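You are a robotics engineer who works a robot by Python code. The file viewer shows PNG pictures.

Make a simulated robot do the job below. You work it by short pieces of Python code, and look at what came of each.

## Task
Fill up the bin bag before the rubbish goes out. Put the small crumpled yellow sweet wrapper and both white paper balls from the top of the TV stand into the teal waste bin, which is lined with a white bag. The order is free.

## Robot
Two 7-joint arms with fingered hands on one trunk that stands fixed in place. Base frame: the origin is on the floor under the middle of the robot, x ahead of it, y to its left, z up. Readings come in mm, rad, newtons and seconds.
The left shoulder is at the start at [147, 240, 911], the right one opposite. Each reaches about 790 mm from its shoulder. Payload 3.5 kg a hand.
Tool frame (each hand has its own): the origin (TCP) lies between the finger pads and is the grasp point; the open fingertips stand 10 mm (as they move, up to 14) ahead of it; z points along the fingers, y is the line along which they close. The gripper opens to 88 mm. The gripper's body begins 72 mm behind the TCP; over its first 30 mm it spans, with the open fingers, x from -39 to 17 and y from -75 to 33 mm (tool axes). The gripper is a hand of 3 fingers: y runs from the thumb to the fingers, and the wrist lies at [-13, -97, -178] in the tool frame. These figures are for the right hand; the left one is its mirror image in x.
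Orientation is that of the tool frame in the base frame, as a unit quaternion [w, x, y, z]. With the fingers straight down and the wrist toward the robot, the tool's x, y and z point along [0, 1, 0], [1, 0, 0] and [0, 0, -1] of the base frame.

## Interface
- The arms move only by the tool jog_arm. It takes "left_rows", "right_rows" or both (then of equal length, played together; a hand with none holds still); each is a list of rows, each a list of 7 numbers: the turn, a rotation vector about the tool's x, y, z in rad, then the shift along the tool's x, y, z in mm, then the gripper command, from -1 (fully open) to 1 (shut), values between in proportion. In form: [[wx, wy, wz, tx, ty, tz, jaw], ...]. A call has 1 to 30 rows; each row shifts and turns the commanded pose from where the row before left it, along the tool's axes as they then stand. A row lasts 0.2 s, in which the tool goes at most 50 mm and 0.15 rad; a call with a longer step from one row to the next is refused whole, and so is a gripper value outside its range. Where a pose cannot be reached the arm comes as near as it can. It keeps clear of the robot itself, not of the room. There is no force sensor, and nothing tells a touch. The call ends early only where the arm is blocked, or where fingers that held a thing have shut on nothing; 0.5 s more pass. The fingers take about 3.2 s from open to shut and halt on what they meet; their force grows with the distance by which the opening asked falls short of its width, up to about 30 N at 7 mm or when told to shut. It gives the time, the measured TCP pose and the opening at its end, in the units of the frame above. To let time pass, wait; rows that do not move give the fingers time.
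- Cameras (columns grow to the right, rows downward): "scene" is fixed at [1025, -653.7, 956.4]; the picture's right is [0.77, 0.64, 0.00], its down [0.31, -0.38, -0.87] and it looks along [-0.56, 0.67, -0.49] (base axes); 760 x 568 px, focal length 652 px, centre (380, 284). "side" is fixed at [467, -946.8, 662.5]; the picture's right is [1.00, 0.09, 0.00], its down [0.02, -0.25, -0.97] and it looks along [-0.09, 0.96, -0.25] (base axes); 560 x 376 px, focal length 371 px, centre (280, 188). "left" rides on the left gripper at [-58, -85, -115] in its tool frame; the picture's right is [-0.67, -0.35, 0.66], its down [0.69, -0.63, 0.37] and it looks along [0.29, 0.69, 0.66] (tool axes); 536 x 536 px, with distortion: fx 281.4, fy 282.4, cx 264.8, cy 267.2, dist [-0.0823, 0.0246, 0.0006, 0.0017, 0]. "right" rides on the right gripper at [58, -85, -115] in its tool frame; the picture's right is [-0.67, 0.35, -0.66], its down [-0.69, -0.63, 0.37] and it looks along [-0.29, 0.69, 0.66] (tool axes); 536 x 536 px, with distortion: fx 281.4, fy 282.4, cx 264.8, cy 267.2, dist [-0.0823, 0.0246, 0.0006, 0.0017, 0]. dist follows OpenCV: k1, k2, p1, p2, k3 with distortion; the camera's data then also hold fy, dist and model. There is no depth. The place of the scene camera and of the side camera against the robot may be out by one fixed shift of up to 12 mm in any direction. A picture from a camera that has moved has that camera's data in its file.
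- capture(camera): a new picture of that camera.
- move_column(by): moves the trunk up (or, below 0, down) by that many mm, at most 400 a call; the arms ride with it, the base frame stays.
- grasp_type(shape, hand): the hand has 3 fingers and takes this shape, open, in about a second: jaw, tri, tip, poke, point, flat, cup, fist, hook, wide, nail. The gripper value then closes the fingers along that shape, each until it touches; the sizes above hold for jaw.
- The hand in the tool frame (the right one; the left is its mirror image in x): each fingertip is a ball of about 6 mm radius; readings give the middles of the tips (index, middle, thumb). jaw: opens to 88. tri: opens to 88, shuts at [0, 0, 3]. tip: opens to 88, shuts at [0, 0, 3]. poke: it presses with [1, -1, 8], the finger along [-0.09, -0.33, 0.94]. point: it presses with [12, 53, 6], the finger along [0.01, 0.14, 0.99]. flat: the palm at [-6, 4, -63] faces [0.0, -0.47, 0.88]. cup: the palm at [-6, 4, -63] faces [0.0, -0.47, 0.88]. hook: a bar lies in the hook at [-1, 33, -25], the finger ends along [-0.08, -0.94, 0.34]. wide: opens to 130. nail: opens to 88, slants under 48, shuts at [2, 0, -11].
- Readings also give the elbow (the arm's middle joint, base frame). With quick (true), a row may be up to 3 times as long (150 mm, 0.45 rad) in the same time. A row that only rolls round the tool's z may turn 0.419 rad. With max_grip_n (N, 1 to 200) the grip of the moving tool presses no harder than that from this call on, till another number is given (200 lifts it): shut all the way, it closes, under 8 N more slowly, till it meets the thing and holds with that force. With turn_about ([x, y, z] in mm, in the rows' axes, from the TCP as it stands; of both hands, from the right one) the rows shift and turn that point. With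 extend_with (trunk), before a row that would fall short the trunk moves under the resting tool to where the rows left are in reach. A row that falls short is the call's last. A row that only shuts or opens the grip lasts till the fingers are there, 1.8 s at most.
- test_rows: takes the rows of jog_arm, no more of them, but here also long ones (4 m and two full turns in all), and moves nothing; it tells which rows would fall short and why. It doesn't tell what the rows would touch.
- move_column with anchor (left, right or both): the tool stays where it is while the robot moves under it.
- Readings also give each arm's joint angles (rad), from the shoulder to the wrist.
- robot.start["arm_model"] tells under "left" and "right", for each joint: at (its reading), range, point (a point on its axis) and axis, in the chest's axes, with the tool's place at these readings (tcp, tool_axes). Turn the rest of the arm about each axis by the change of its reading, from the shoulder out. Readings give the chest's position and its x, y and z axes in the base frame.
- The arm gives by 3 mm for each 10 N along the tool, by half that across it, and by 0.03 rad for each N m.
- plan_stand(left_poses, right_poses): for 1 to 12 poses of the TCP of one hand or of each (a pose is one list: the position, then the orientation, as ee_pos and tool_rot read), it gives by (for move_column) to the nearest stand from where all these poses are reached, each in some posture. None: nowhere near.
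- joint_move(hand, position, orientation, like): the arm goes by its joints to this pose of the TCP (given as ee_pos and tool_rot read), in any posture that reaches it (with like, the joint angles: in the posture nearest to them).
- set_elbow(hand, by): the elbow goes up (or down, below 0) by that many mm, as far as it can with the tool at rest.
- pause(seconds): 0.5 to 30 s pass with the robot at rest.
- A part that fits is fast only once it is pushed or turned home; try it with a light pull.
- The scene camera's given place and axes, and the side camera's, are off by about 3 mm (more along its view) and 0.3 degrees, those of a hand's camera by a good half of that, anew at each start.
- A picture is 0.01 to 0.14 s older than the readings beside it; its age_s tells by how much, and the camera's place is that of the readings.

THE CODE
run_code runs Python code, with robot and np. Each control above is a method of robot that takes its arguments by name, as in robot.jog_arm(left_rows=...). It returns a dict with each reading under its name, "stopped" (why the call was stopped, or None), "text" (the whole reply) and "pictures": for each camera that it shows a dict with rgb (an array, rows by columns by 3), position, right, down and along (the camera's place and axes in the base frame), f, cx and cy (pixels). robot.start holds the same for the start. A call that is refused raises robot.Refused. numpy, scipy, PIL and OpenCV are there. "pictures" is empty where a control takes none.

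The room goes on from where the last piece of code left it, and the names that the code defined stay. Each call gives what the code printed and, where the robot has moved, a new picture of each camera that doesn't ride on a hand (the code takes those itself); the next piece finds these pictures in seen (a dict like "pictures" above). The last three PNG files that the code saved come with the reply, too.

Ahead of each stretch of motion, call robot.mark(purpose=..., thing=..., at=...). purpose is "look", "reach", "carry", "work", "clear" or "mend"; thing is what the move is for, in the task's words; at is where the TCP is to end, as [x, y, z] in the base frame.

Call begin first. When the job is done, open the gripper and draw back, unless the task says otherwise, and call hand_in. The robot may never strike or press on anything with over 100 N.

Request:
begin()

```text
The code runs in /workdir/runs/start0.
t: 0.0
left_ee_pos: [473.1, 309.3, 747.7]
left_tool_rot: [-0.001, 0.707, 0.707, -0.001]
left_opening: 87.8
left_shape: jaw
left_fingertips: [[-5.4, 49.7, 2.2], [8.9, 49.8, 3.2], [-0.2, -50.1, 0.9]]
left_joint angles: [0.374, 1.297, 0.312, 2.505, 1.62, -1.866, 1.478]
left_elbow: [200.0, 525.7, 826.8]
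right_ee_pos: [534.2, -115.2, 757.4]
right_tool_rot: [-0.001, 0.707, 0.707, -0.001]
right_opening: 87.7
right_shape: jaw
right_fingertips: [[4.9, 48.8, 2.0], [-8.2, 50.0, 2.3], [0.6, -49.9, 1.3]]
right_joint angles: [2.025, 1.194, -1.442, 2.332, -2.655, 1.721, -1.988]
right_elbow: [405.0, -411.6, 983.3]
trunk travel left (down, up): [-35.0, 419.0]
chest position: [108.4, 0.4, 930.2]
chest axes: [[0.8945, -0.0003, -0.447], [0.0, 1.0, -0.0007], [0.447, 0.0006, 0.8945]]
at 0 s; pictures: scene, side
```

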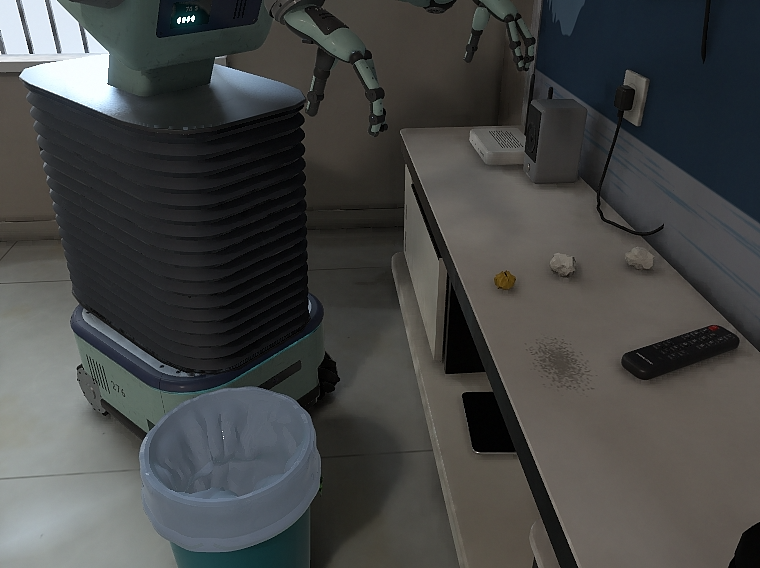

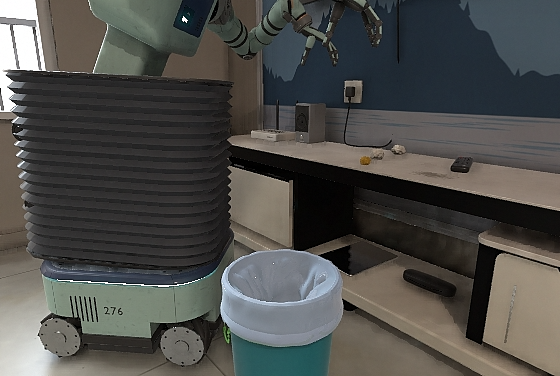

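```python
from PIL import Image
import cv2
S=robot.start
print(S.keys())
for k,v in S['pictures'].items():
    print(k,{a:b for a,b in v.items() if a!='rgb'})
print(S['arm_model'])
r=robot.capture(camera='right'); l=robot.capture(camera='left')
print(r['text'])
print({a:b for a,b in r['pictures']['right'].items() if a!='rgb'})
R0=r['pictures']['right'];L0=l['pictures']['left']
Image.fromarray(np.hstack([R0['rgb'],L0['rgb']])).save('h.png')
def crop(p,box,s,name):
    im=Image.fromarray(p['rgb']).crop(box); im=im.resize((im.width*s,im.height*s),Image.LANCZOS); im.save(name)
crop(S['pictures']['scene'],(470,220,690,320),6,'a.png')
crop(S['pictures']['side'],(340,130,430,180),12,'b.png')
```

```text
dict_keys(['stopped', 'text', 't', 'left_ee_pos', 'left_tool_rot', 'left_opening', 'left_shape', 'left_fingertips', 'left_joint angles', 'left_elbow', 'right_ee_pos', 'right_tool_rot', 'right_opening', 'right_shape', 'right_fingertips', 'right_joint angles', 'right_elbow', 'trunk travel left (down, up)', 'chest position', 'chest axes', 'pictures', 'arm_model'])
scene {'position': array([1025. , -653.7,  956.4]), 'right': array([0.7677, 0.6408, 0.    ]), 'down': array([ 0.3148, -0.3772, -0.871 ]), 'along': array([-0.5581,  0.6687, -0.4913]), 'f': 652.3, 'cx': 380.0, 'cy': 284.0, 'age_s': 0.085}
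right {'position': array([449.8, -58.8, 871.8]), 'right': array([ 0.3493, -0.6701,  0.6549]), 'down': array([-0.6297, -0.6855, -0.3655]), 'along': array([ 0.6938, -0.2848, -0.6614]), 'f': 281.4, 'cx': 264.8, 'cy': 267.2, 'fy': 282.4, 'dist': array([-0.0823,  0.0246,  0.0006,  0.0017,  0.    ]), 'model': 'radial', 'age_s': 0.094}
left {'position': array([387.8, 249.6, 862.5]), 'right': array([-0.3489, -0.6715, -0.6537]), 'down': array([-0.632 ,  0.6836, -0.3649]), 'along': array([ 0.692 ,  0.2858, -0.6629]), 'f': 281.4, 'cx': 264.8, 'cy': 267.2, 'fy': 282.4, 'dist': array([-0.0823,  0.0246,  0.0006,  0.0017,  0.    ]), 'model': 'radial', 'age_s': 0.091}
side {'position': array([ 467. , -946.8,  662.5]), 'right': array([0.9956, 0.0937, 0.    ]), 'down': array([ 0.0238, -0.2527, -0.9673]), 'along': array([-0.0907,  0.963 , -0.2538]), 'f': 371.1, 'cx': 280.0, 'cy': 188.0, 'age_s': 0.087}
{'left': {'at': [0.37385, 1.29626, 0.31206, 2.50367, 1.61932, -1.86646, 1.47794], 'range': [[-1.15192, 2.96706], [-0.40143, 2.56563], [-2.56563, 2.56563], [0.03491, 2.51327], [-2.86234, 2.86234], [-2.86234, 2.86234], [-3.00197, 3.00197]], 'point': [[35.1, 172.4, -0.2], [42.4, 239.4, 1.2], [60.4, 325.3, -19.9], [125.2, 525.5, -51.5], [175.2, 470.8, 9.4], [235.4, 320.6, 117.1], [284.7, 320.6, 92.7]], 'axis': [[0.0017, -0.9552, -0.2961], [0.9293, -0.1078, 0.3533], [-0.1993, -0.9516, 0.2338], [0.5814, -0.3069, -0.7536], [-0.3096, 0.773, -0.5537], [-0.83, -0.0807, -0.5518], [-0.8967, -0.0011, 0.4426]], 'slides': [False, False, False, False, False, False, False], 'tcp': [401.9, 308.1, 1.8], 'tool_axes': [[-0.0009, 1.0, 0.0008], [0.8931, 0.0005, 0.4498], [0.4498, 0.0011, -0.8931]]}, 'right': {'at': [2.02388, 1.1945, -1.44251, 2.33124, -2.65377, 1.72124, -1.98828], 'range': [[-1.15192, 2.96706], [-0.40143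, 2.56563], [-2.56563, 2.56563], [0.03491, 2.51327], [-2.86234, 2.86234], [-2.86234, 2.86234], [-3.00197, 3.00197]], 'point': [[35.2, -173.6, -0.4], [53.0, -232.6, 27.0], [103.7, -292.6, 71.7], [240.3, -411.6, 183.2], [271.6, -320.9, 184.3], [286.4, -129.5, 153.7], [335.7, -129.5, 129.4]], 'axis': [[-0.0011, -0.9555, 0.2949], [0.442, -0.265, -0.857], [0.5606, -0.6642, 0.4946], [-0.528, 0.1734, 0.8314], [0.0758, 0.9847, -0.1572], [0.0986, 0.3518, -0.9309], [0.8969, 0.0002, -0.4422]], 'slides': [False, False, False, False, False, False, False], 'tcp': [452.9, -116.8, 38.5], 'tool_axes': [[0.0001, 1.0, 0.0007], [0.893, -0.0004, 0.4501], [0.4501, 0.0006, -0.893]]}}
taken
{'position': array([449.8, -58.8, 871.8]), 'right': array([ 0.3493, -0.6701,  0.6549]), 'down': array([-0.6297, -0.6855, -0.3655]), 'along': array([ 0.6938, -0.2848, -0.6614]), 'f': 281.4, 'cx': 264.8, 'cy': 267.2, 'fy': 282.4, 'dist': array([-0.0823,  0.0246,  0.0006,  0.0017,  0.    ]), 'model': 'radial', 'age_s': 0.094}
at 0 s; pictures: h.png, a.png, b.png
```

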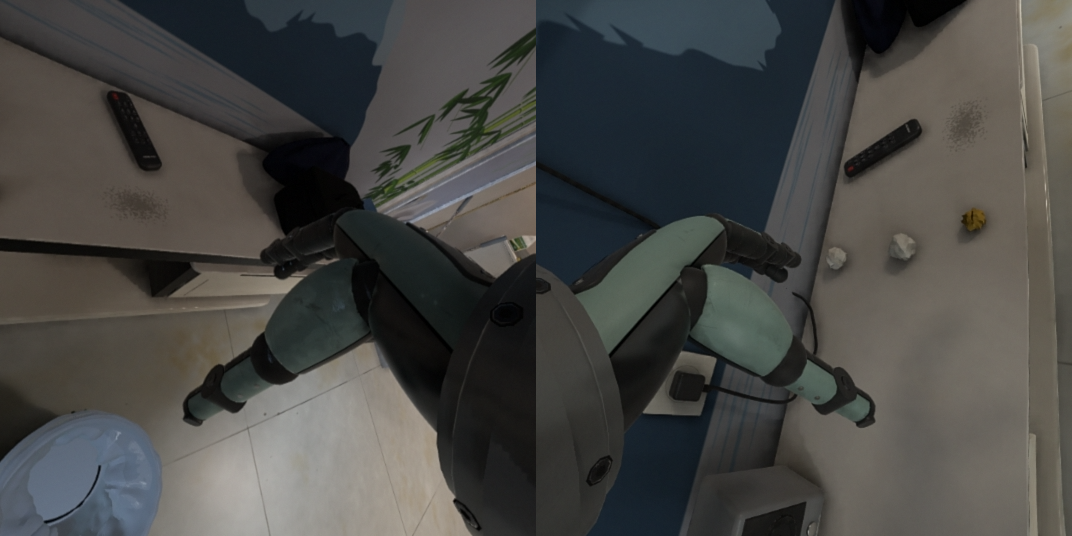

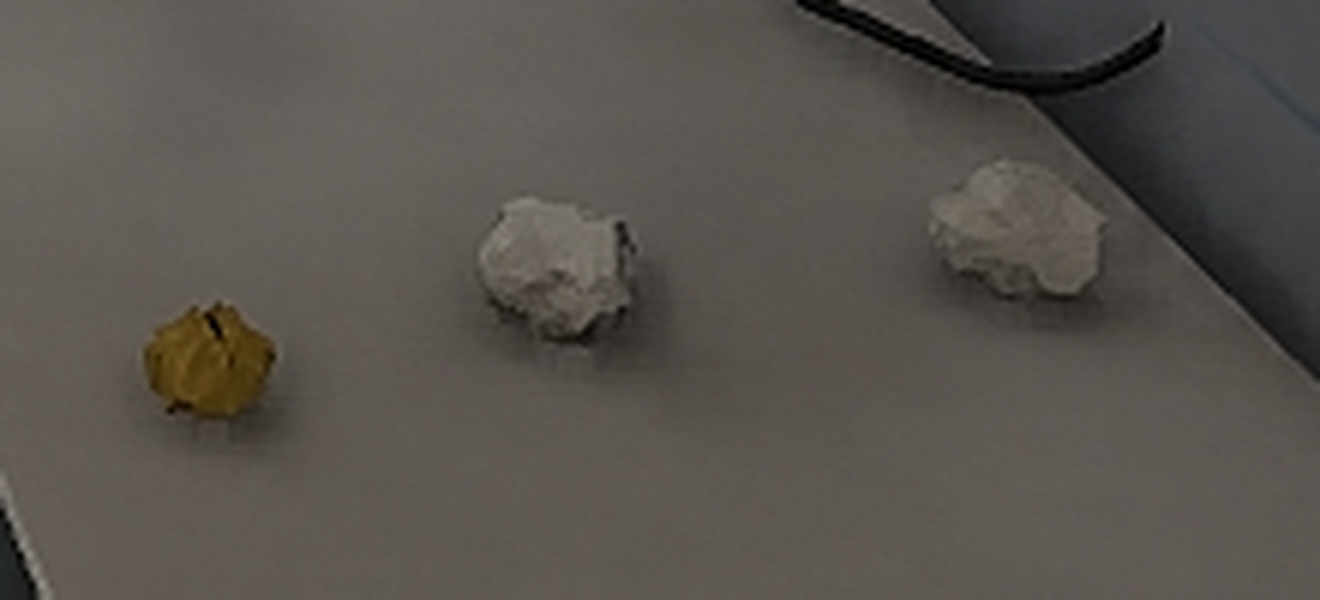

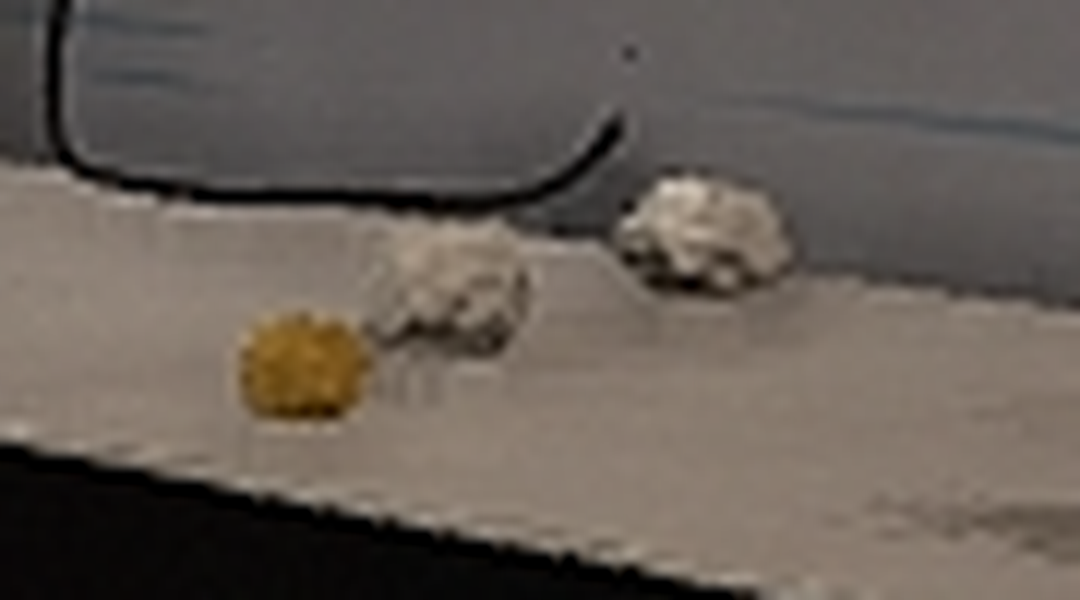

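```python
crop(L0,(270,180,480,290),6,'a.png')
crop(S['pictures']['scene'],(120,370,340,568),5,'b.png')
crop(S['pictures']['side'],(200,235,360,376),7,'c.png')
```

```text
at 0 s; pictures: a.png, b.png, c.png
```

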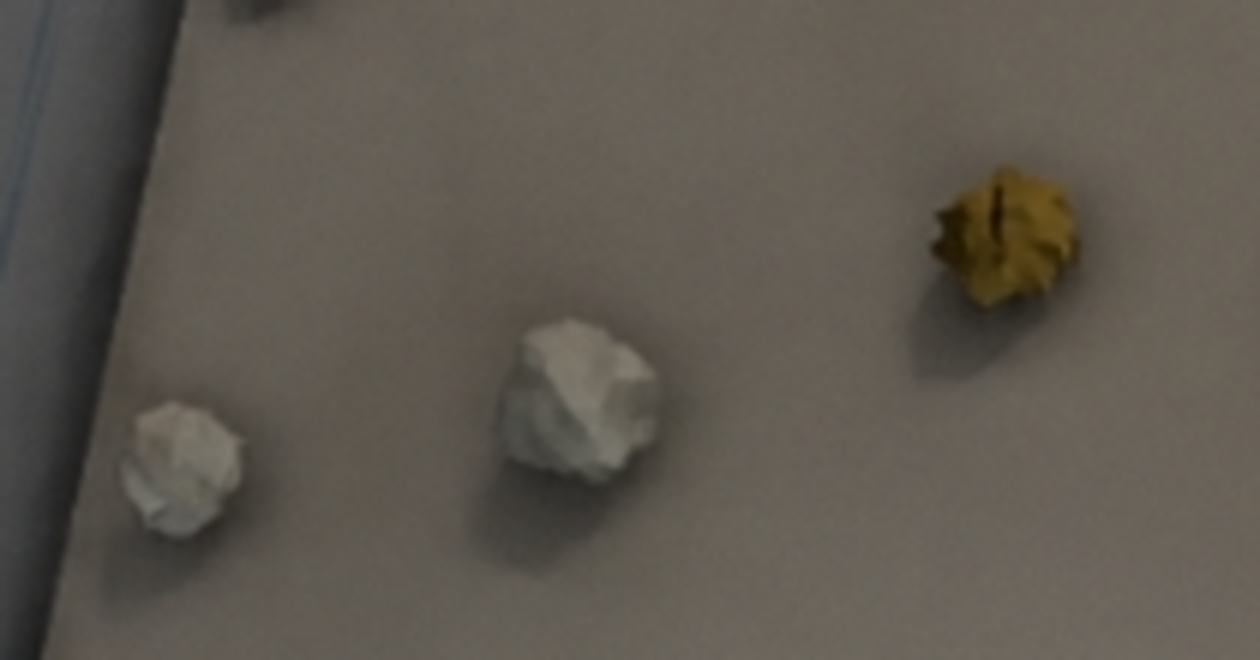

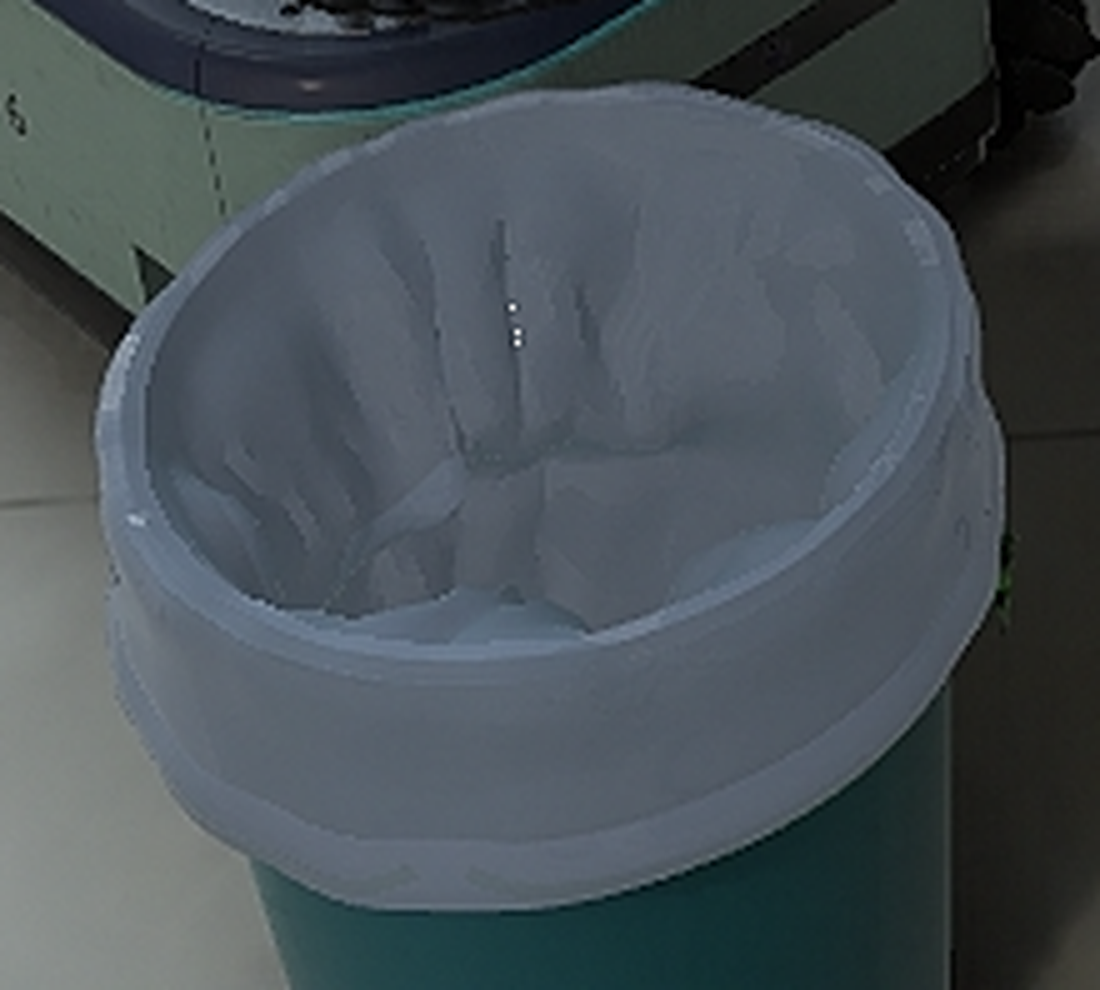

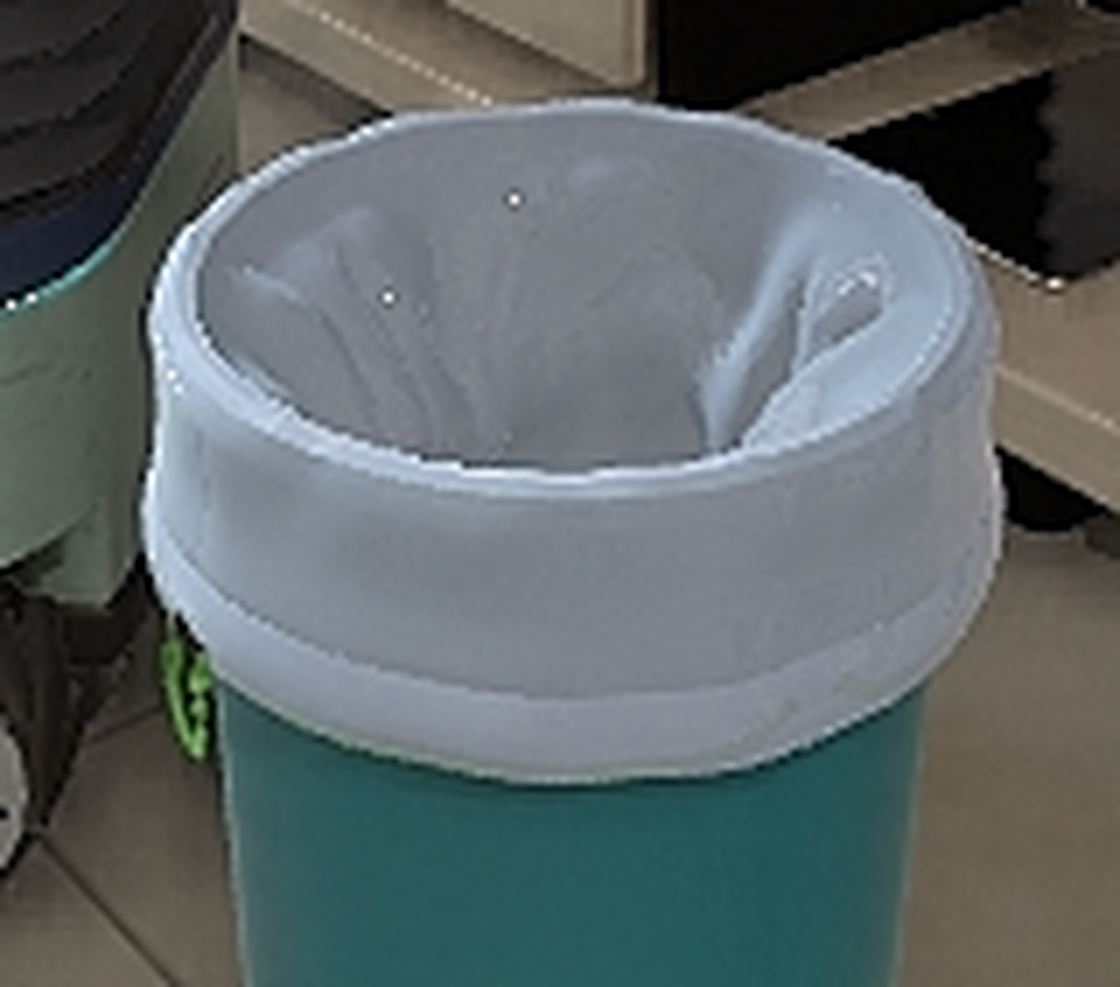

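```python
from scipy.optimize import least_squares
from scipy.spatial.transform import Rotation as Rot, Slerp
np.set_printoptions(precision=3,suppress=True)
SC=S['pictures']['scene'];SD=S['pictures']['side']
def Kd(p): return np.array([[p['f'],0,p['cx']],[0,p.get('fy',p['f']),p['cy']],[0,0,1.]]), np.array(p.get('dist',np.zeros(5)),float)
def ray(p,uv):
    K,d=Kd(p); n=cv2.undistortPoints(np.array([[uv]],float),K,d)[0,0]
    v=n[0]*p['right']+n[1]*p['down']+p['along']; return np.array(p['position']),v/np.linalg.norm(v)
def proj(p,X):
    K,d=Kd(p); X=np.atleast_2d(X)-p['position']; c=X@np.array([p['right'],p['down'],p['along']]).T
    return cv2.projectPoints(c.astype(float),np.zeros(3),np.zeros(3),K,d)[0][:,0]
def tri(obs):
    A=np.zeros((3,3));b=np.zeros(3);rs=[ray(*o) for o in obs]
    for o,v in rs:
        M=np.eye(3)-np.outer(v,v);A+=M;b+=M@o
    X=np.linalg.solve(A,b)
    return X,[ (np.eye(3)-np.outer(v,v))@(X-o) for o,v in rs]
def onz(p,uv,z):
    o,v=ray(p,uv);return o+v*(z-o[2])/v[2]
obs={'Y':[(SC,(470+210/6,220+362/6)),(SD,(340+305/12,130+368/12)),(L0,(270+1008/6,180+236/6))],
'A':[(SC,(470+558/6,220+268/6)),(SD,(340+455/12,130+290/12)),(L0,(270+578/6,180+400/6))],
'B':[(SC,(470+1017/6,220+229/6)),(SD,(340+704/12,130+236/12)),(L0,(270+181/6,180+469/6))]}
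for k,o in obs.items():
    print(k,tri(o)); print('   ',tri(o[:2])[0],tri([o[0],o[2]])[0],tri(o[1:])[0])
    X=tri(o)[0]
    print('  mm/px',[ (X-p['position'])@p['along']/p['f'] for p,_ in o])
# rim
sc=[(120+u/5,370+v/5) for u,v in [(125,440),(170,300),(290,195),(440,125),(620,95),(800,135),(920,220),(958,330),(910,470),(790,570),(620,645),(450,665),(280,635),(160,550)]]
sd=[(200+u/7,235+v/7) for u,v in [(175,310),(230,200),(400,125),(600,108),(780,140),(920,215),(970,310),(900,405),(740,465),(560,485),(380,455),(230,390)]]
def f(x):
    return [np.hypot(*(onz(p,uv,x[2])[:2]-x[:2]))-x[3] for p,l in((SC,sc),(SD,sd)) for uv in l]
s=least_squares(f,[400,-300,300,110]);print(s.x,s.fun)
```

```text
Y (array([613.622, 146.355, 465.535]), [array([ 4.049,  1.301, -1.313]), array([-2.258,  0.643,  1.844]), array([-1.791, -1.944, -0.532])])
    [613.452 139.939 467.223] [611.73  147.144 467.532] [616.464 147.702 463.508]
  mm/px [np.float64(1.5418506966081087), np.float64(2.9355954198468406), np.float64(1.3856058399836721)]
A (array([662.48 , 243.583, 469.403]), [array([ 4.55 ,  0.965, -1.659]), array([-4.352,  1.022,  1.777]), array([-0.198, -1.988, -0.118])])
    [663.204 233.821 472.282] [659.06  244.48  471.654] [666.313 245.479 466.456]
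  mm/px [np.float64(1.5968074347709678), np.float64(3.17331496708117), np.float64(1.595389751987823)]
B (array([747.228, 344.295, 469.148]), [array([ 4.082,  0.334, -1.684]), array([-4.811,  1.277,  1.413]), array([ 0.729, -1.61 ,  0.27 ])])
    [747.781 333.811 472.296] [743.487 344.832 471.129] [751.519 346.783 466.003]
  mm/px [np.float64(1.6277346258802479), np.float64(3.4141226598269925), np.float64(1.906684800258484)]
[ 402.827 -247.245  294.686  116.252] [ 1.025  2.857  1.173  1.674  2.821 -0.82   0.788  1.484  1.973 -1.027
 -1.141 -1.619 -0.519  0.887 -0.795 -1.851 -1.74  -1.686 -2.751 -1.061
  2.902  2.298 -0.361 -0.056 -3.164 -1.29 ]
at 0 s; pictures: none, as the robot has not moved
```

```python
def Rq(q): return Rot.from_quat([q[1],q[2],q[3],q[0]])
def qR(R):
    q=R.as_quat(); return [q[3],q[0],q[1],q[2]]
def tips(st,h): return np.array(st[h+'_ee_pos'])+Rq(st[h+'_tool_rot']).apply(st[h+'_fingertips'])
def overlay(p,pts,box,s,name,gain=1.0):
    im=Image.fromarray(np.clip(p['rgb']*gain,0,255).astype(np.uint8)).crop(box); im=np.array(im.resize((im.width*s,im.height*s),Image.LANCZOS))
    if len(pts):
        for u,v in proj(p,np.array(pts)):
            cv2.circle(im,(int((u-box[0])*s),int((v-box[1])*s)),3,(255,0,0),-1)
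    if name: Image.fromarray(im).save(name)
    return im
T=np.vstack([tips(S,'left'),tips(S,'right')])
overlay(SC,T,(290,20,560,150),5,'a.png',2)
overlay(SD,T,(290,0,400,80),11,'b.png',2)
for uv in [(402,130),(440,230),(500,380),(577,567)]: print('front',onz(SC,uv,452))
for uv in [(583,180),(626,222),(690,283),(759,350)]: print('back',onz(SC,uv,452))
for uv in [(487,50),(490,300),(492,500)]: print('frontL',onz(L0,uv,452))
for uv in [(301,180),(277,290),(243,450)]: print('backL',onz(L0,uv,452))
print('plug',tri([(SC,(624,98)),(SD,(350,91)),(L0,(150,386))]))
print('cable end',tri([(SC,(663.5,225)),(SD,(391.5,140)),(L0,(258,293))]))
print('cable',onz(SC,(645,234),455),onz(SC,(604,221),455))
print('remote',onz(SC,(630,365),465),onz(SC,(730,335),465))
print('tv cable',tri([(SC,(704,62)),(SD,(398.5,63))]))
print('outlet corner',tri([(SC,(647,79)),(SD,(362,81))]))
```

```text
front [-45.94  722.415 452.   ]
front [407.072 259.415 452.   ]
front [723.297 -58.445 452.   ]
front [ 914.93  -248.304  452.   ]
back [496.347 674.827 452.   ]
back [656.435 514.613 452.   ]
back [825.552 348.803 452.   ]
back [955.186 219.297 452.   ]
frontL [ 800.928 -129.267  452.   ]
frontL [494.018 186.597 452.   ]
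frontL [344.201 331.853 452.   ]
backL [934.183 240.352 452.   ]
backL [744.254 427.248 452.   ]
backL [530.995 632.671 452.   ]
plug (array([595.005, 564.166, 663.196]), [array([ 2.275,  0.315, -2.059]), array([-3.154,  0.276,  2.085]), array([ 0.878, -0.591, -0.025])])
cable end (array([742.959, 449.865, 489.089]), [array([ 2.554, -0.657, -3.128]), array([-3.969,  1.048,  2.001]), array([ 1.414, -0.391,  1.126])])
cable [705.704 477.68  455.   ] [624.947 485.572 455.   ]
remote [840.737  57.387 465.   ] [918.209 209.843 465.   ]
tv cable (array([747.617, 445.056, 759.938]), [array([ 2.354, -0.18 , -4.463]), array([-2.354,  0.18 ,  4.463])])
outlet corner (array([636.862, 542.807, 703.106]), [array([ 2.725, -0.192, -5.218]), array([-2.725,  0.192,  5.218])])
at 0 s; pictures: a.png, b.png
```

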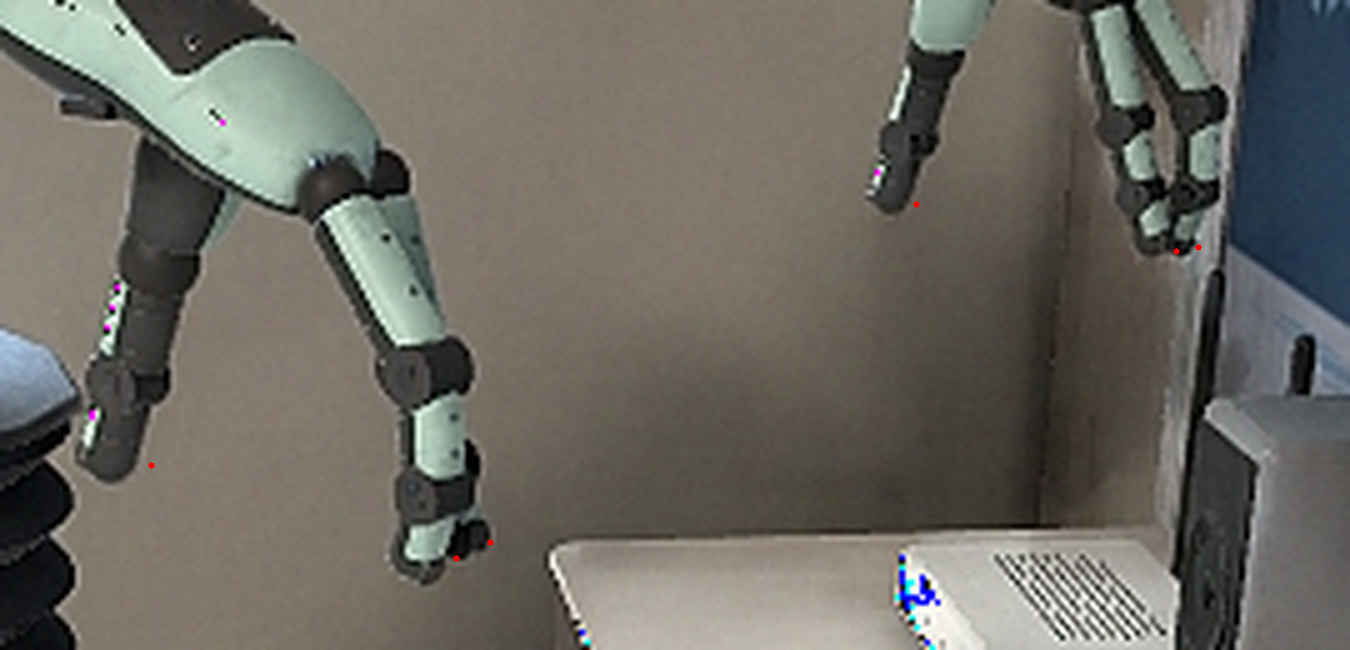

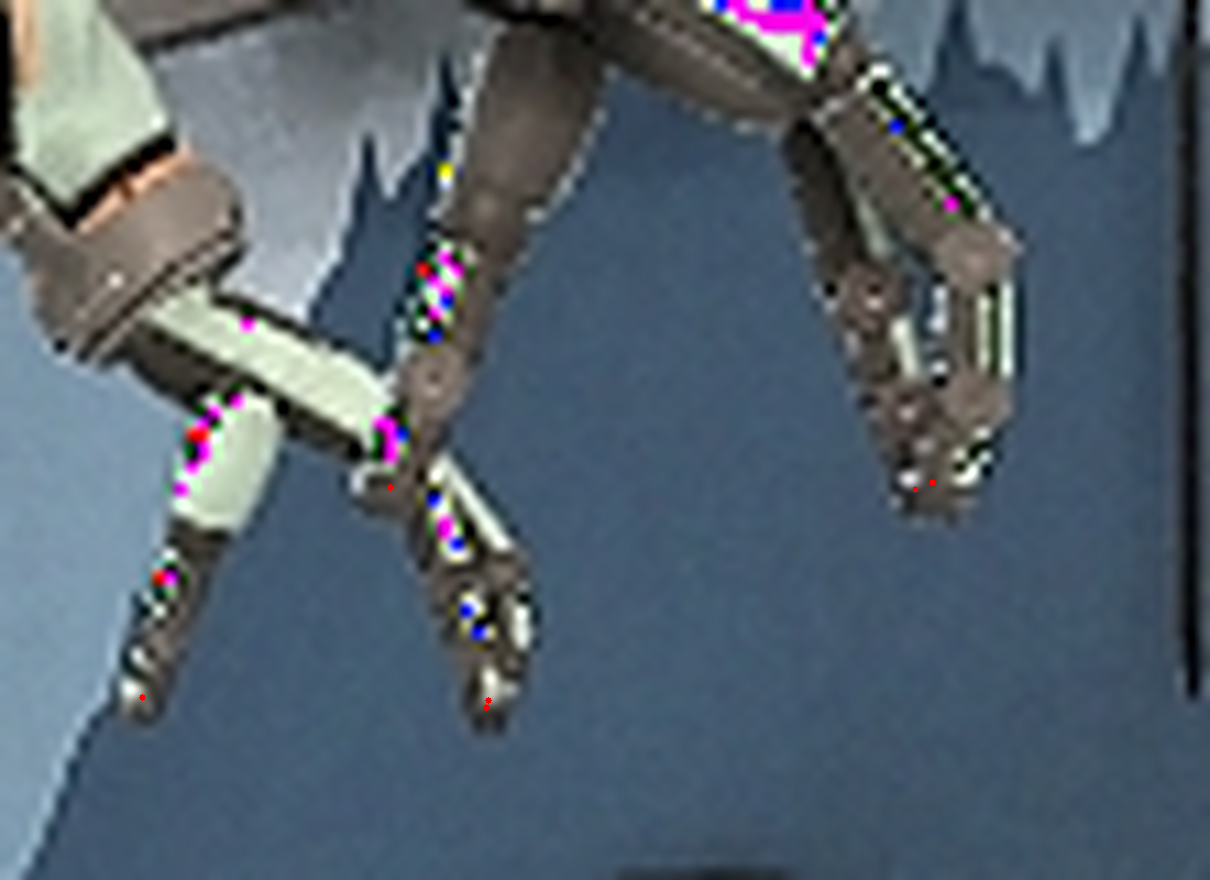

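```python
SH=np.array([1.,11.,0.])
def fix(p):
    q=dict(p); q['position']=np.array(p['position'])+SH; return q
SC2,SD2=fix(SC),fix(SD)
P={}
for k,o in obs.items():
    P[k],res=tri([(SC2,o[0][1]),(SD2,o[1][1]),o[2]]);print(k,P[k],np.linalg.norm(res,axis=1))
print('stain',tri([(SC2,(558,361)),(L0,(429,124)),(R0,(136,206)),(SD2,(428,173.5))]))
print('red button',tri([(SC2,(713.5,329)),(L0,(315,171)),(R0,(113,97))]))
print('body corner',tri([(SC2,(304,102)),(SD2,(231,82))]))
BIN=np.array([404,-236,295.])
RD=Rot.from_matrix(np.array([[0,1,0],[1,0,0],[0,0,-1.]]).T)
def ori(yaw,tilt=0,roll=0):
    # tilt>0: fingers lean forward (toward tool y)
    return Rot.from_euler('z',yaw,degrees=True)*RD*Rot.from_euler('x',-tilt,degrees=True)*Rot.from_euler('y',roll,degrees=True)
print(ori(0,20).as_matrix())
def rows_from(p0,R0_,poses):
    rows=[];p=np.array(p0,float);R=R0_
    for q,Q,j in poses:
        rows.append([float(v) for v in [*(R.inv()*Q).as_rotvec(),*R.inv().apply(np.array(q,float)-p),j]]);p=np.array(q,float);R=Q
    return rows
st=S
def cur(h='left'): return np.array(st[h+'_ee_pos'],float),Rq(st[h+'_tool_rot'])
for k in P:
    for yaw in(0,-20,-40):
        print(k,yaw,robot.plan_stand(left_poses=[[*map(float,P[k]),*map(float,qR(ori(yaw)))]])['text'])
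for z in (300,340,380):
  for yaw in(-30,-60,-90):
    for t in (0,20):
        print(z,yaw,t,robot.plan_stand(left_poses=[[404.,-236.,z,*map(float,qR(ori(yaw,t)))]])['text'])
```

```text
Y [614.589 149.183 467.794] [2.992 2.94  0.473]
A [663.359 245.788 471.407] [3.859 3.934 1.652]
B [747.811 346.083 470.98 ] [4.067 3.896 2.405]
stain (array([762.812,  26.29 , 458.529]), [array([-2.135, -0.751,  0.109]), array([-2.178,  0.918, -2.559]), array([0.59 , 0.554, 0.559]), array([ 3.723, -0.721,  1.892])])
red button (array([898.269, 207.877, 470.325]), [array([-1.405, -1.326, -1.967]), array([1.27 , 0.914, 1.543]), array([0.135, 0.413, 0.424])])
body corner (array([232.673, 112.462, 686.951]), [array([ 0.633,  0.172, -1.391]), array([-0.633, -0.172,  1.391])])
[[ 0.     0.94   0.342]
 [ 1.     0.     0.   ]
 [ 0.     0.342 -0.94 ]]
Y 0 by: 0.0
Y -20 by: 0.0
Y -40 by: 0.0
A 0 by: 0.0
A -20 by: 0.0
A -40 by: 0.0
B 0 by: None
B -20 by: None
B -40 by: None
300 -30 0 by: None
300 -30 20 by: None
300 -60 0 by: None
300 -60 20 by: None
300 -90 0 by: None
300 -90 20 by: None
340 -30 0 by: None
340 -30 20 by: None
340 -60 0 by: None
340 -60 20 by: None
340 -90 0 by: None
340 -90 20 by: None
380 -30 0 by: None
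380 -30 20 by: None
380 -60 0 by: None
380 -60 20 by: 0.0
380 -90 0 by: None
380 -90 20 by: None
at 0 s; pictures: scene, side
```

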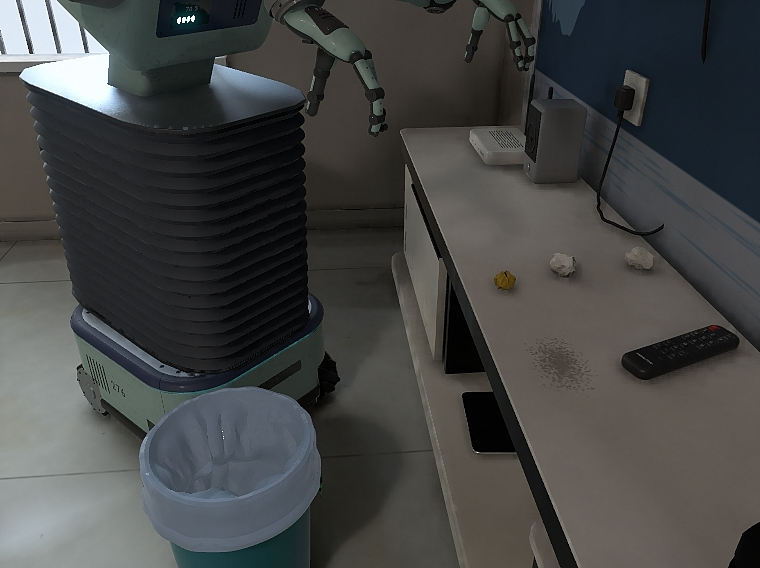

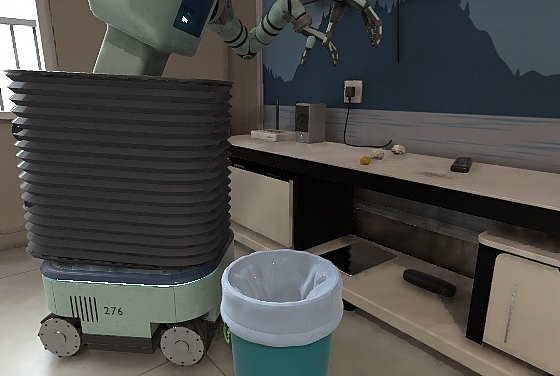

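```python
def ps(p,R,h='left'):
    return robot.plan_stand(**{h+'_poses':[[*map(float,p),*map(float,qR(R))]]})['text'][4:]
for yaw in(15,0,-15,-30):
    print('B',yaw,[(t,ps(P['B'],ori(yaw,t))) for t in (5,10,15,20,30)])
for xy in [(404,-236),(395,-210)]:
  for z in (290,320,350,380):
    print(xy,z,[(yaw,t,ps([*xy,z],ori(yaw,t))) for yaw in (-45,-60,-75) for t in (15,30)])
for k in 'YA':
    print('right',k,[(yaw,t,ps(P[k],ori(yaw,t),'right')) for yaw in (25,45) for t in (0,10,20,30)])
print('right bin',[(z,ps([404,-236,z],ori(0,-10),'right')) for z in (240,280,320)])
p,R=cur()
print(robot.test_rows(left_rows=rows_from(p,R,[([560,100,560],ori(-20,0),0),([420,-200,450],ori(-60,15),0),([404,-236,330],ori(-60,15),0)]))['text'])
```

```text
B 15 [(5, 'None'), (10, '0.0'), (15, '0.0'), (20, '0.0'), (30, '0.0')]
B 0 [(5, 'None'), (10, 'None'), (15, '0.0'), (20, '0.0'), (30, '0.0')]
B -15 [(5, 'None'), (10, 'None'), (15, 'None'), (20, 'None'), (30, 'None')]
B -30 [(5, 'None'), (10, 'None'), (15, 'None'), (20, 'None'), (30, 'None')]
(404, -236) 290 [(-45, 15, 'None'), (-45, 30, 'None'), (-60, 15, 'None'), (-60, 30, 'None'), (-75, 15, 'None'), (-75, 30, 'None')]
(404, -236) 320 [(-45, 15, 'None'), (-45, 30, 'None'), (-60, 15, 'None'), (-60, 30, 'None'), (-75, 15, 'None'), (-75, 30, 'None')]
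(404, -236) 350 [(-45, 15, 'None'), (-45, 30, 'None'), (-60, 15, 'None'), (-60, 30, 'None'), (-75, 15, 'None'), (-75, 30, 'None')]
(404, -236) 380 [(-45, 15, '0.0'), (-45, 30, 'None'), (-60, 15, '0.0'), (-60, 30, 'None'), (-75, 15, 'None'), (-75, 30, 'None')]
(395, -210) 290 [(-45, 15, 'None'), (-45, 30, 'None'), (-60, 15, 'None'), (-60, 30, 'None'), (-75, 15, 'None'), (-75, 30, 'None')]
(395, -210) 320 [(-45, 15, 'None'), (-45, 30, 'None'), (-60, 15, 'None'), (-60, 30, 'None'), (-75, 15, 'None'), (-75, 30, 'None')]
(395, -210) 350 [(-45, 15, '0.0'), (-45, 30, 'None'), (-60, 15, '0.0'), (-60, 30, 'None'), (-75, 15, 'None'), (-75, 30, 'None')]
(395, -210) 380 [(-45, 15, '0.0'), (-45, 30, 'None'), (-60, 15, '0.0'), (-60, 30, '0.0'), (-75, 15, '0.0'), (-75, 30, '0.0')]
right Y [(25, 0, 'None'), (25, 10, '0.0'), (25, 20, '0.0'), (25, 30, '0.0'), (45, 0, 'None'), (45, 10, '0.0'), (45, 20, '0.0'), (45, 30, '0.0')]
right A [(25, 0, 'None'), (25, 10, 'None'), (25, 20, 'None'), (25, 30, 'None'), (45, 0, 'None'), (45, 10, 'None'), (45, 20, 'None'), (45, 30, 'None')]
right bin [(240, '0.0'), (280, '0.0'), (320, '0.0')]
left hand would fall short: row 3 (row 3: the arm would meet the robot's body; short by 8.0 mm and 0.0 rad; no clear posture reaches the last pose from here; with extend_with the robot looks for a place from which the rows are in reach)
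left fingertips at the last pose, as now bent (base frame): [[423.0, -280.0, 341.0], [435.0, -274.0, 341.0], [379.0, -195.0, 316.0]]
at 0 s; pictures: scene, side
```

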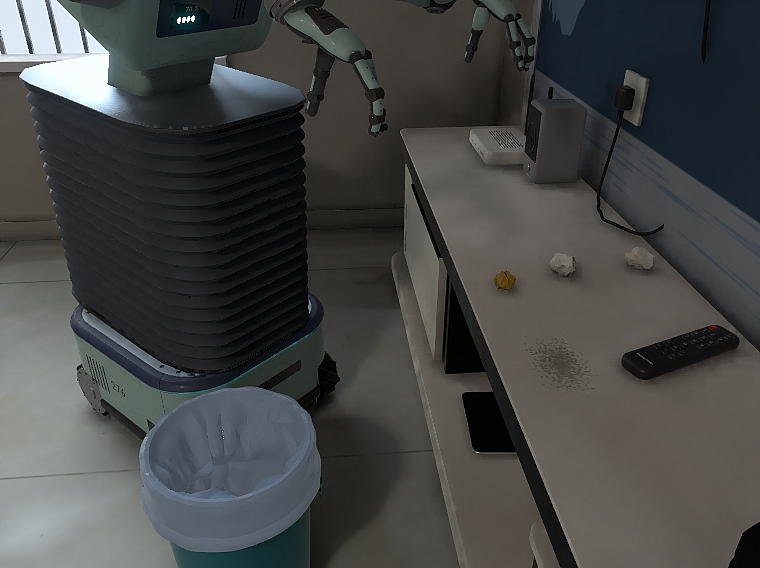

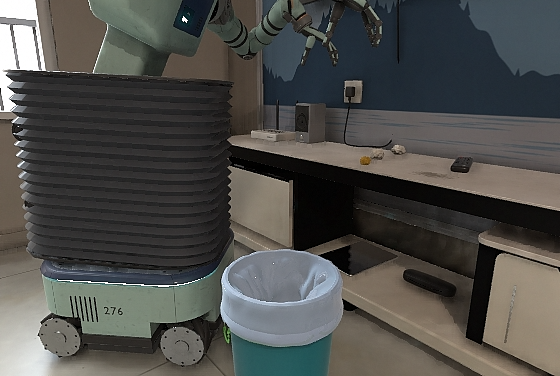

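```python
def tr(poses,h='left'):
    p,R=cur(h)
    return robot.test_rows(**{h+'_rows':rows_from(p,R,poses)})['text'].split('\n')[0][:170]
for yaw in (15,5,-5):
    for t in (0,5,10,15):
        print('B',yaw,t,tr([(P['B']+[-30,-10,90],ori(yaw,t),0),(P['B']+[3,0,-3],ori(yaw,t),0)]))
for xy in [(404,-236),(404,-220)]:
  for yaw in (-35,-50,-65):
    for t in (5,15):
        print(xy,yaw,t,tr([([560,100,560],ori(-20,0),0),([420,-200,450],ori(yaw,t),0),([*xy,320],ori(yaw,t),0)]))
overlay(R0,[BIN,[404,-236,10]],(0,390,200,536),6,'a.png',1.5)
```

```text
B 15 0 every row is in reach
B 15 5 every row is in reach
B 15 10 every row is in reach
B 15 15 every row is in reach
B 5 0 every row is in reach
B 5 5 every row is in reach
B 5 10 every row is in reach
B 5 15 every row is in reach
B -5 0 every row is in reach
B -5 5 every row is in reach
B -5 10 every row is in reach
B -5 15 every row is in reach
(404, -236) -35 5 left hand would fall short: row 3 (row 3: the arm would meet the robot's body; short by 40.0 mm and 0.0 rad; no clear posture reaches the last pose from here; with extend
(404, -236) -35 15 left hand would fall short: row 3 (row 3: the arm would meet the robot's body; short by 38.0 mm and 0.0 rad; no clear posture reaches the last pose from here; with extend
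(404, -236) -50 5 left hand would fall short: row 3 (row 3: the arm would meet the robot's body; short by 25.0 mm and 0.0 rad; no clear posture reaches the last pose from here; with extend
(404, -236) -50 15 left hand would fall short: row 3 (row 3: the arm would meet the robot's body; short by 19.0 mm and 0.0 rad; no clear posture reaches the last pose from here; with extend
(404, -236) -65 5 left hand would fall short: row 3 (row 3: the arm would meet the robot's body; short by 20.0 mm and 0.0 rad; no clear posture reaches the last pose from here; with extend
(404, -236) -65 15 left hand would fall short: row 3 (row 3: the arm would meet the robot's body; short by 15.0 mm and 0.0 rad; no clear posture reaches the last pose from here; with extend
(404, -220) -35 5 left hand would fall short: row 3 (row 3: the arm would meet the robot's body; short by 26.0 mm and 0.0 rad; no clear posture reaches the last pose from here; with extend
(404, -220) -35 15 left hand would fall short: row 3 (row 3: the arm would meet the robot's body; short by 23.0 mm and 0.0 rad; no clear posture reaches the last pose from here; with extend
(404, -220) -50 5 left hand would fall short: row 3 (row 3: the arm would meet the robot's body; short by 10.0 mm and 0.0 rad; no clear posture reaches the last pose from here; with extend
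(404, -220) -50 15 left hand would fall short: row 3 (row 3: the arm would meet the robot's body; short by 5.0 mm and 0.0 rad; no clear posture reaches the last pose from here; with extend_
(404, -220) -65 5 left hand would fall short: row 3 (row 3: the arm would meet the robot's body; short by 5.0 mm and 0.0 rad; no clear posture reaches the last pose from here; with extend_
(404, -220) -65 15 every row is in reach
at 0 s; pictures: scene, side, a.png
```

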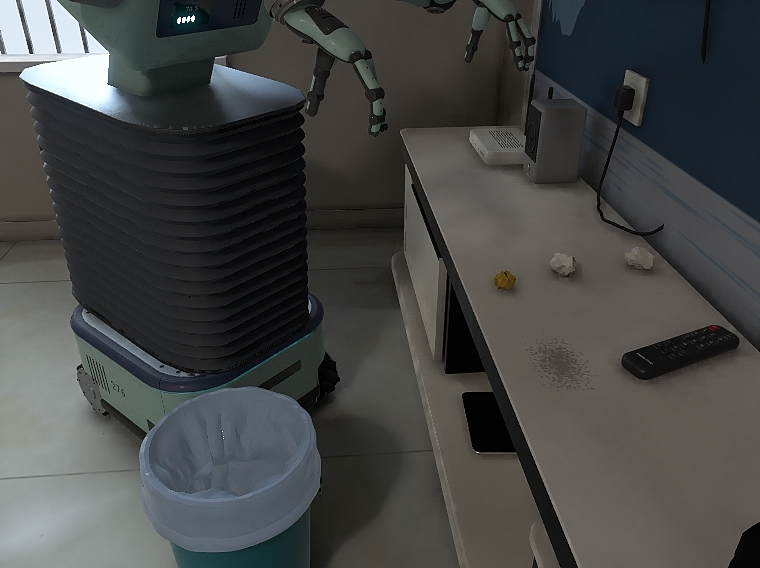

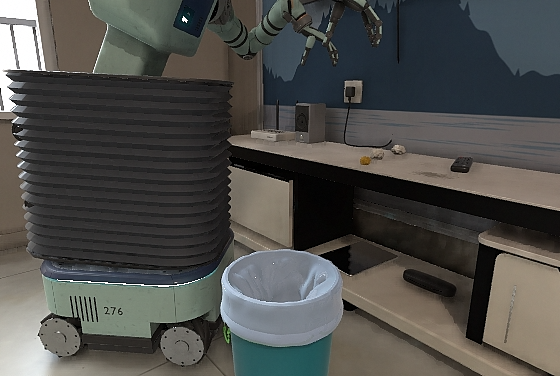

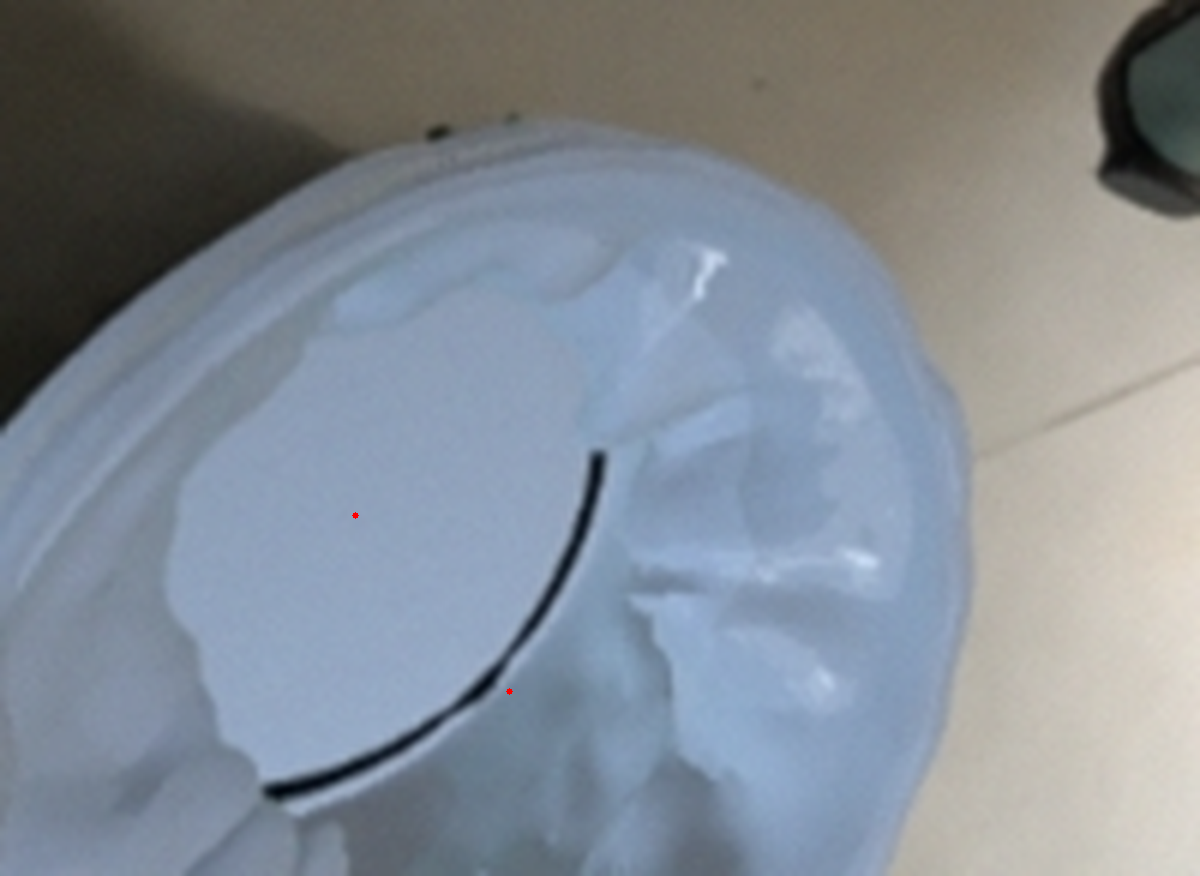

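```python
from math import comb
def jw(mm): return float(np.clip(1-2*mm/88,-1,1))
def path(ctrl,Ra,Rb,jaw,vmax=42,wmax=0.13,rspan=(0,1),nmin=3):
    ctrl=np.array(ctrl,float);n=len(ctrl)-1
    u=np.linspace(0,1,600);C=sum(comb(n,i)*((1-u)**(n-i)*u**i)[:,None]*ctrl[i] for i in range(n+1))
    L=np.r_[0,np.cumsum(np.linalg.norm(np.diff(C,axis=0),axis=1))]
    sl=Slerp([0,1],Rot.concatenate([Ra,Rb]))
    for N in range(nmin,60):
        k=np.arange(N)+.5; w=np.minimum(1,np.minimum(k,N-k)/2.5); s=np.r_[0,np.cumsum(w)]/w.sum()
        r=np.clip((s-rspan[0])/(rspan[1]-rspan[0]),0,1); r=0.5*r+0.5*(3*r*r-2*r**3)
        if np.diff(s).max()*L[-1]<=vmax and np.diff(r).max()*(Ra.inv()*Rb).magnitude()<=wmax: break
    return [(np.array([np.interp(si*L[-1],L,C[:,a]) for a in range(3)]),sl(min(ri,1.)),jaw(si) if callable(jaw) else jaw) for si,ri in zip(s[1:],r[1:])]
def show():
    print('t',st['t'],'stopped',st['stopped'],'pos',st['left_ee_pos'],'rot',st['left_tool_rot'],'open',st['left_opening'],'\n tips',st['left_fingertips'],'elbow',st['left_elbow'],'q',st['left_joint angles'],'chest',st['chest position'])
def go(poses,**kw):
    global st
    p,R=cur(); rows=rows_from(p,R,poses)
    t=robot.test_rows(left_rows=rows)['text']
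    if 'every row is in reach' not in t: print('NOT MOVED',t); return False
    st=robot.jog_arm(left_rows=rows,**kw); print(len(rows),'rows'); show(); return st['stopped'] is None
def cap(c='left'): return robot.capture(camera=c)['pictures'][c]
RY=ori(-20,0); H=P['Y']+[0,0,62]
p,R=cur()
robot.mark(purpose='reach',thing='yellow sweet wrapper',at=[float(v) for v in P['Y']])
go(path([p,H+[0,0,90],H],R,RY,jw(60)))
L1=cap()
p,R=cur()
overlay(L1,[P['Y'],P['A'],P['B'],*tips(st,'left')],(0,0,536,536),2,'a.png',1.5)
```

```text
10 rows
t 3.0 stopped None pos [613.3, 149.6, 530.6] rot [0.0, 0.818, 0.575, -0.002] open 59.9 
 tips [[-4.8, 35.9, 2.3], [9.0, 36.3, 2.8], [0.0, -36.1, 2.8]] elbow [303.8, 384.3, 694.7] q [0.864, 0.693, -0.555, 1.756, 0.846, -1.323, 0.867] chest [108.8, -0.1, 930.5]
at 3 s; pictures: scene, side, a.png
```

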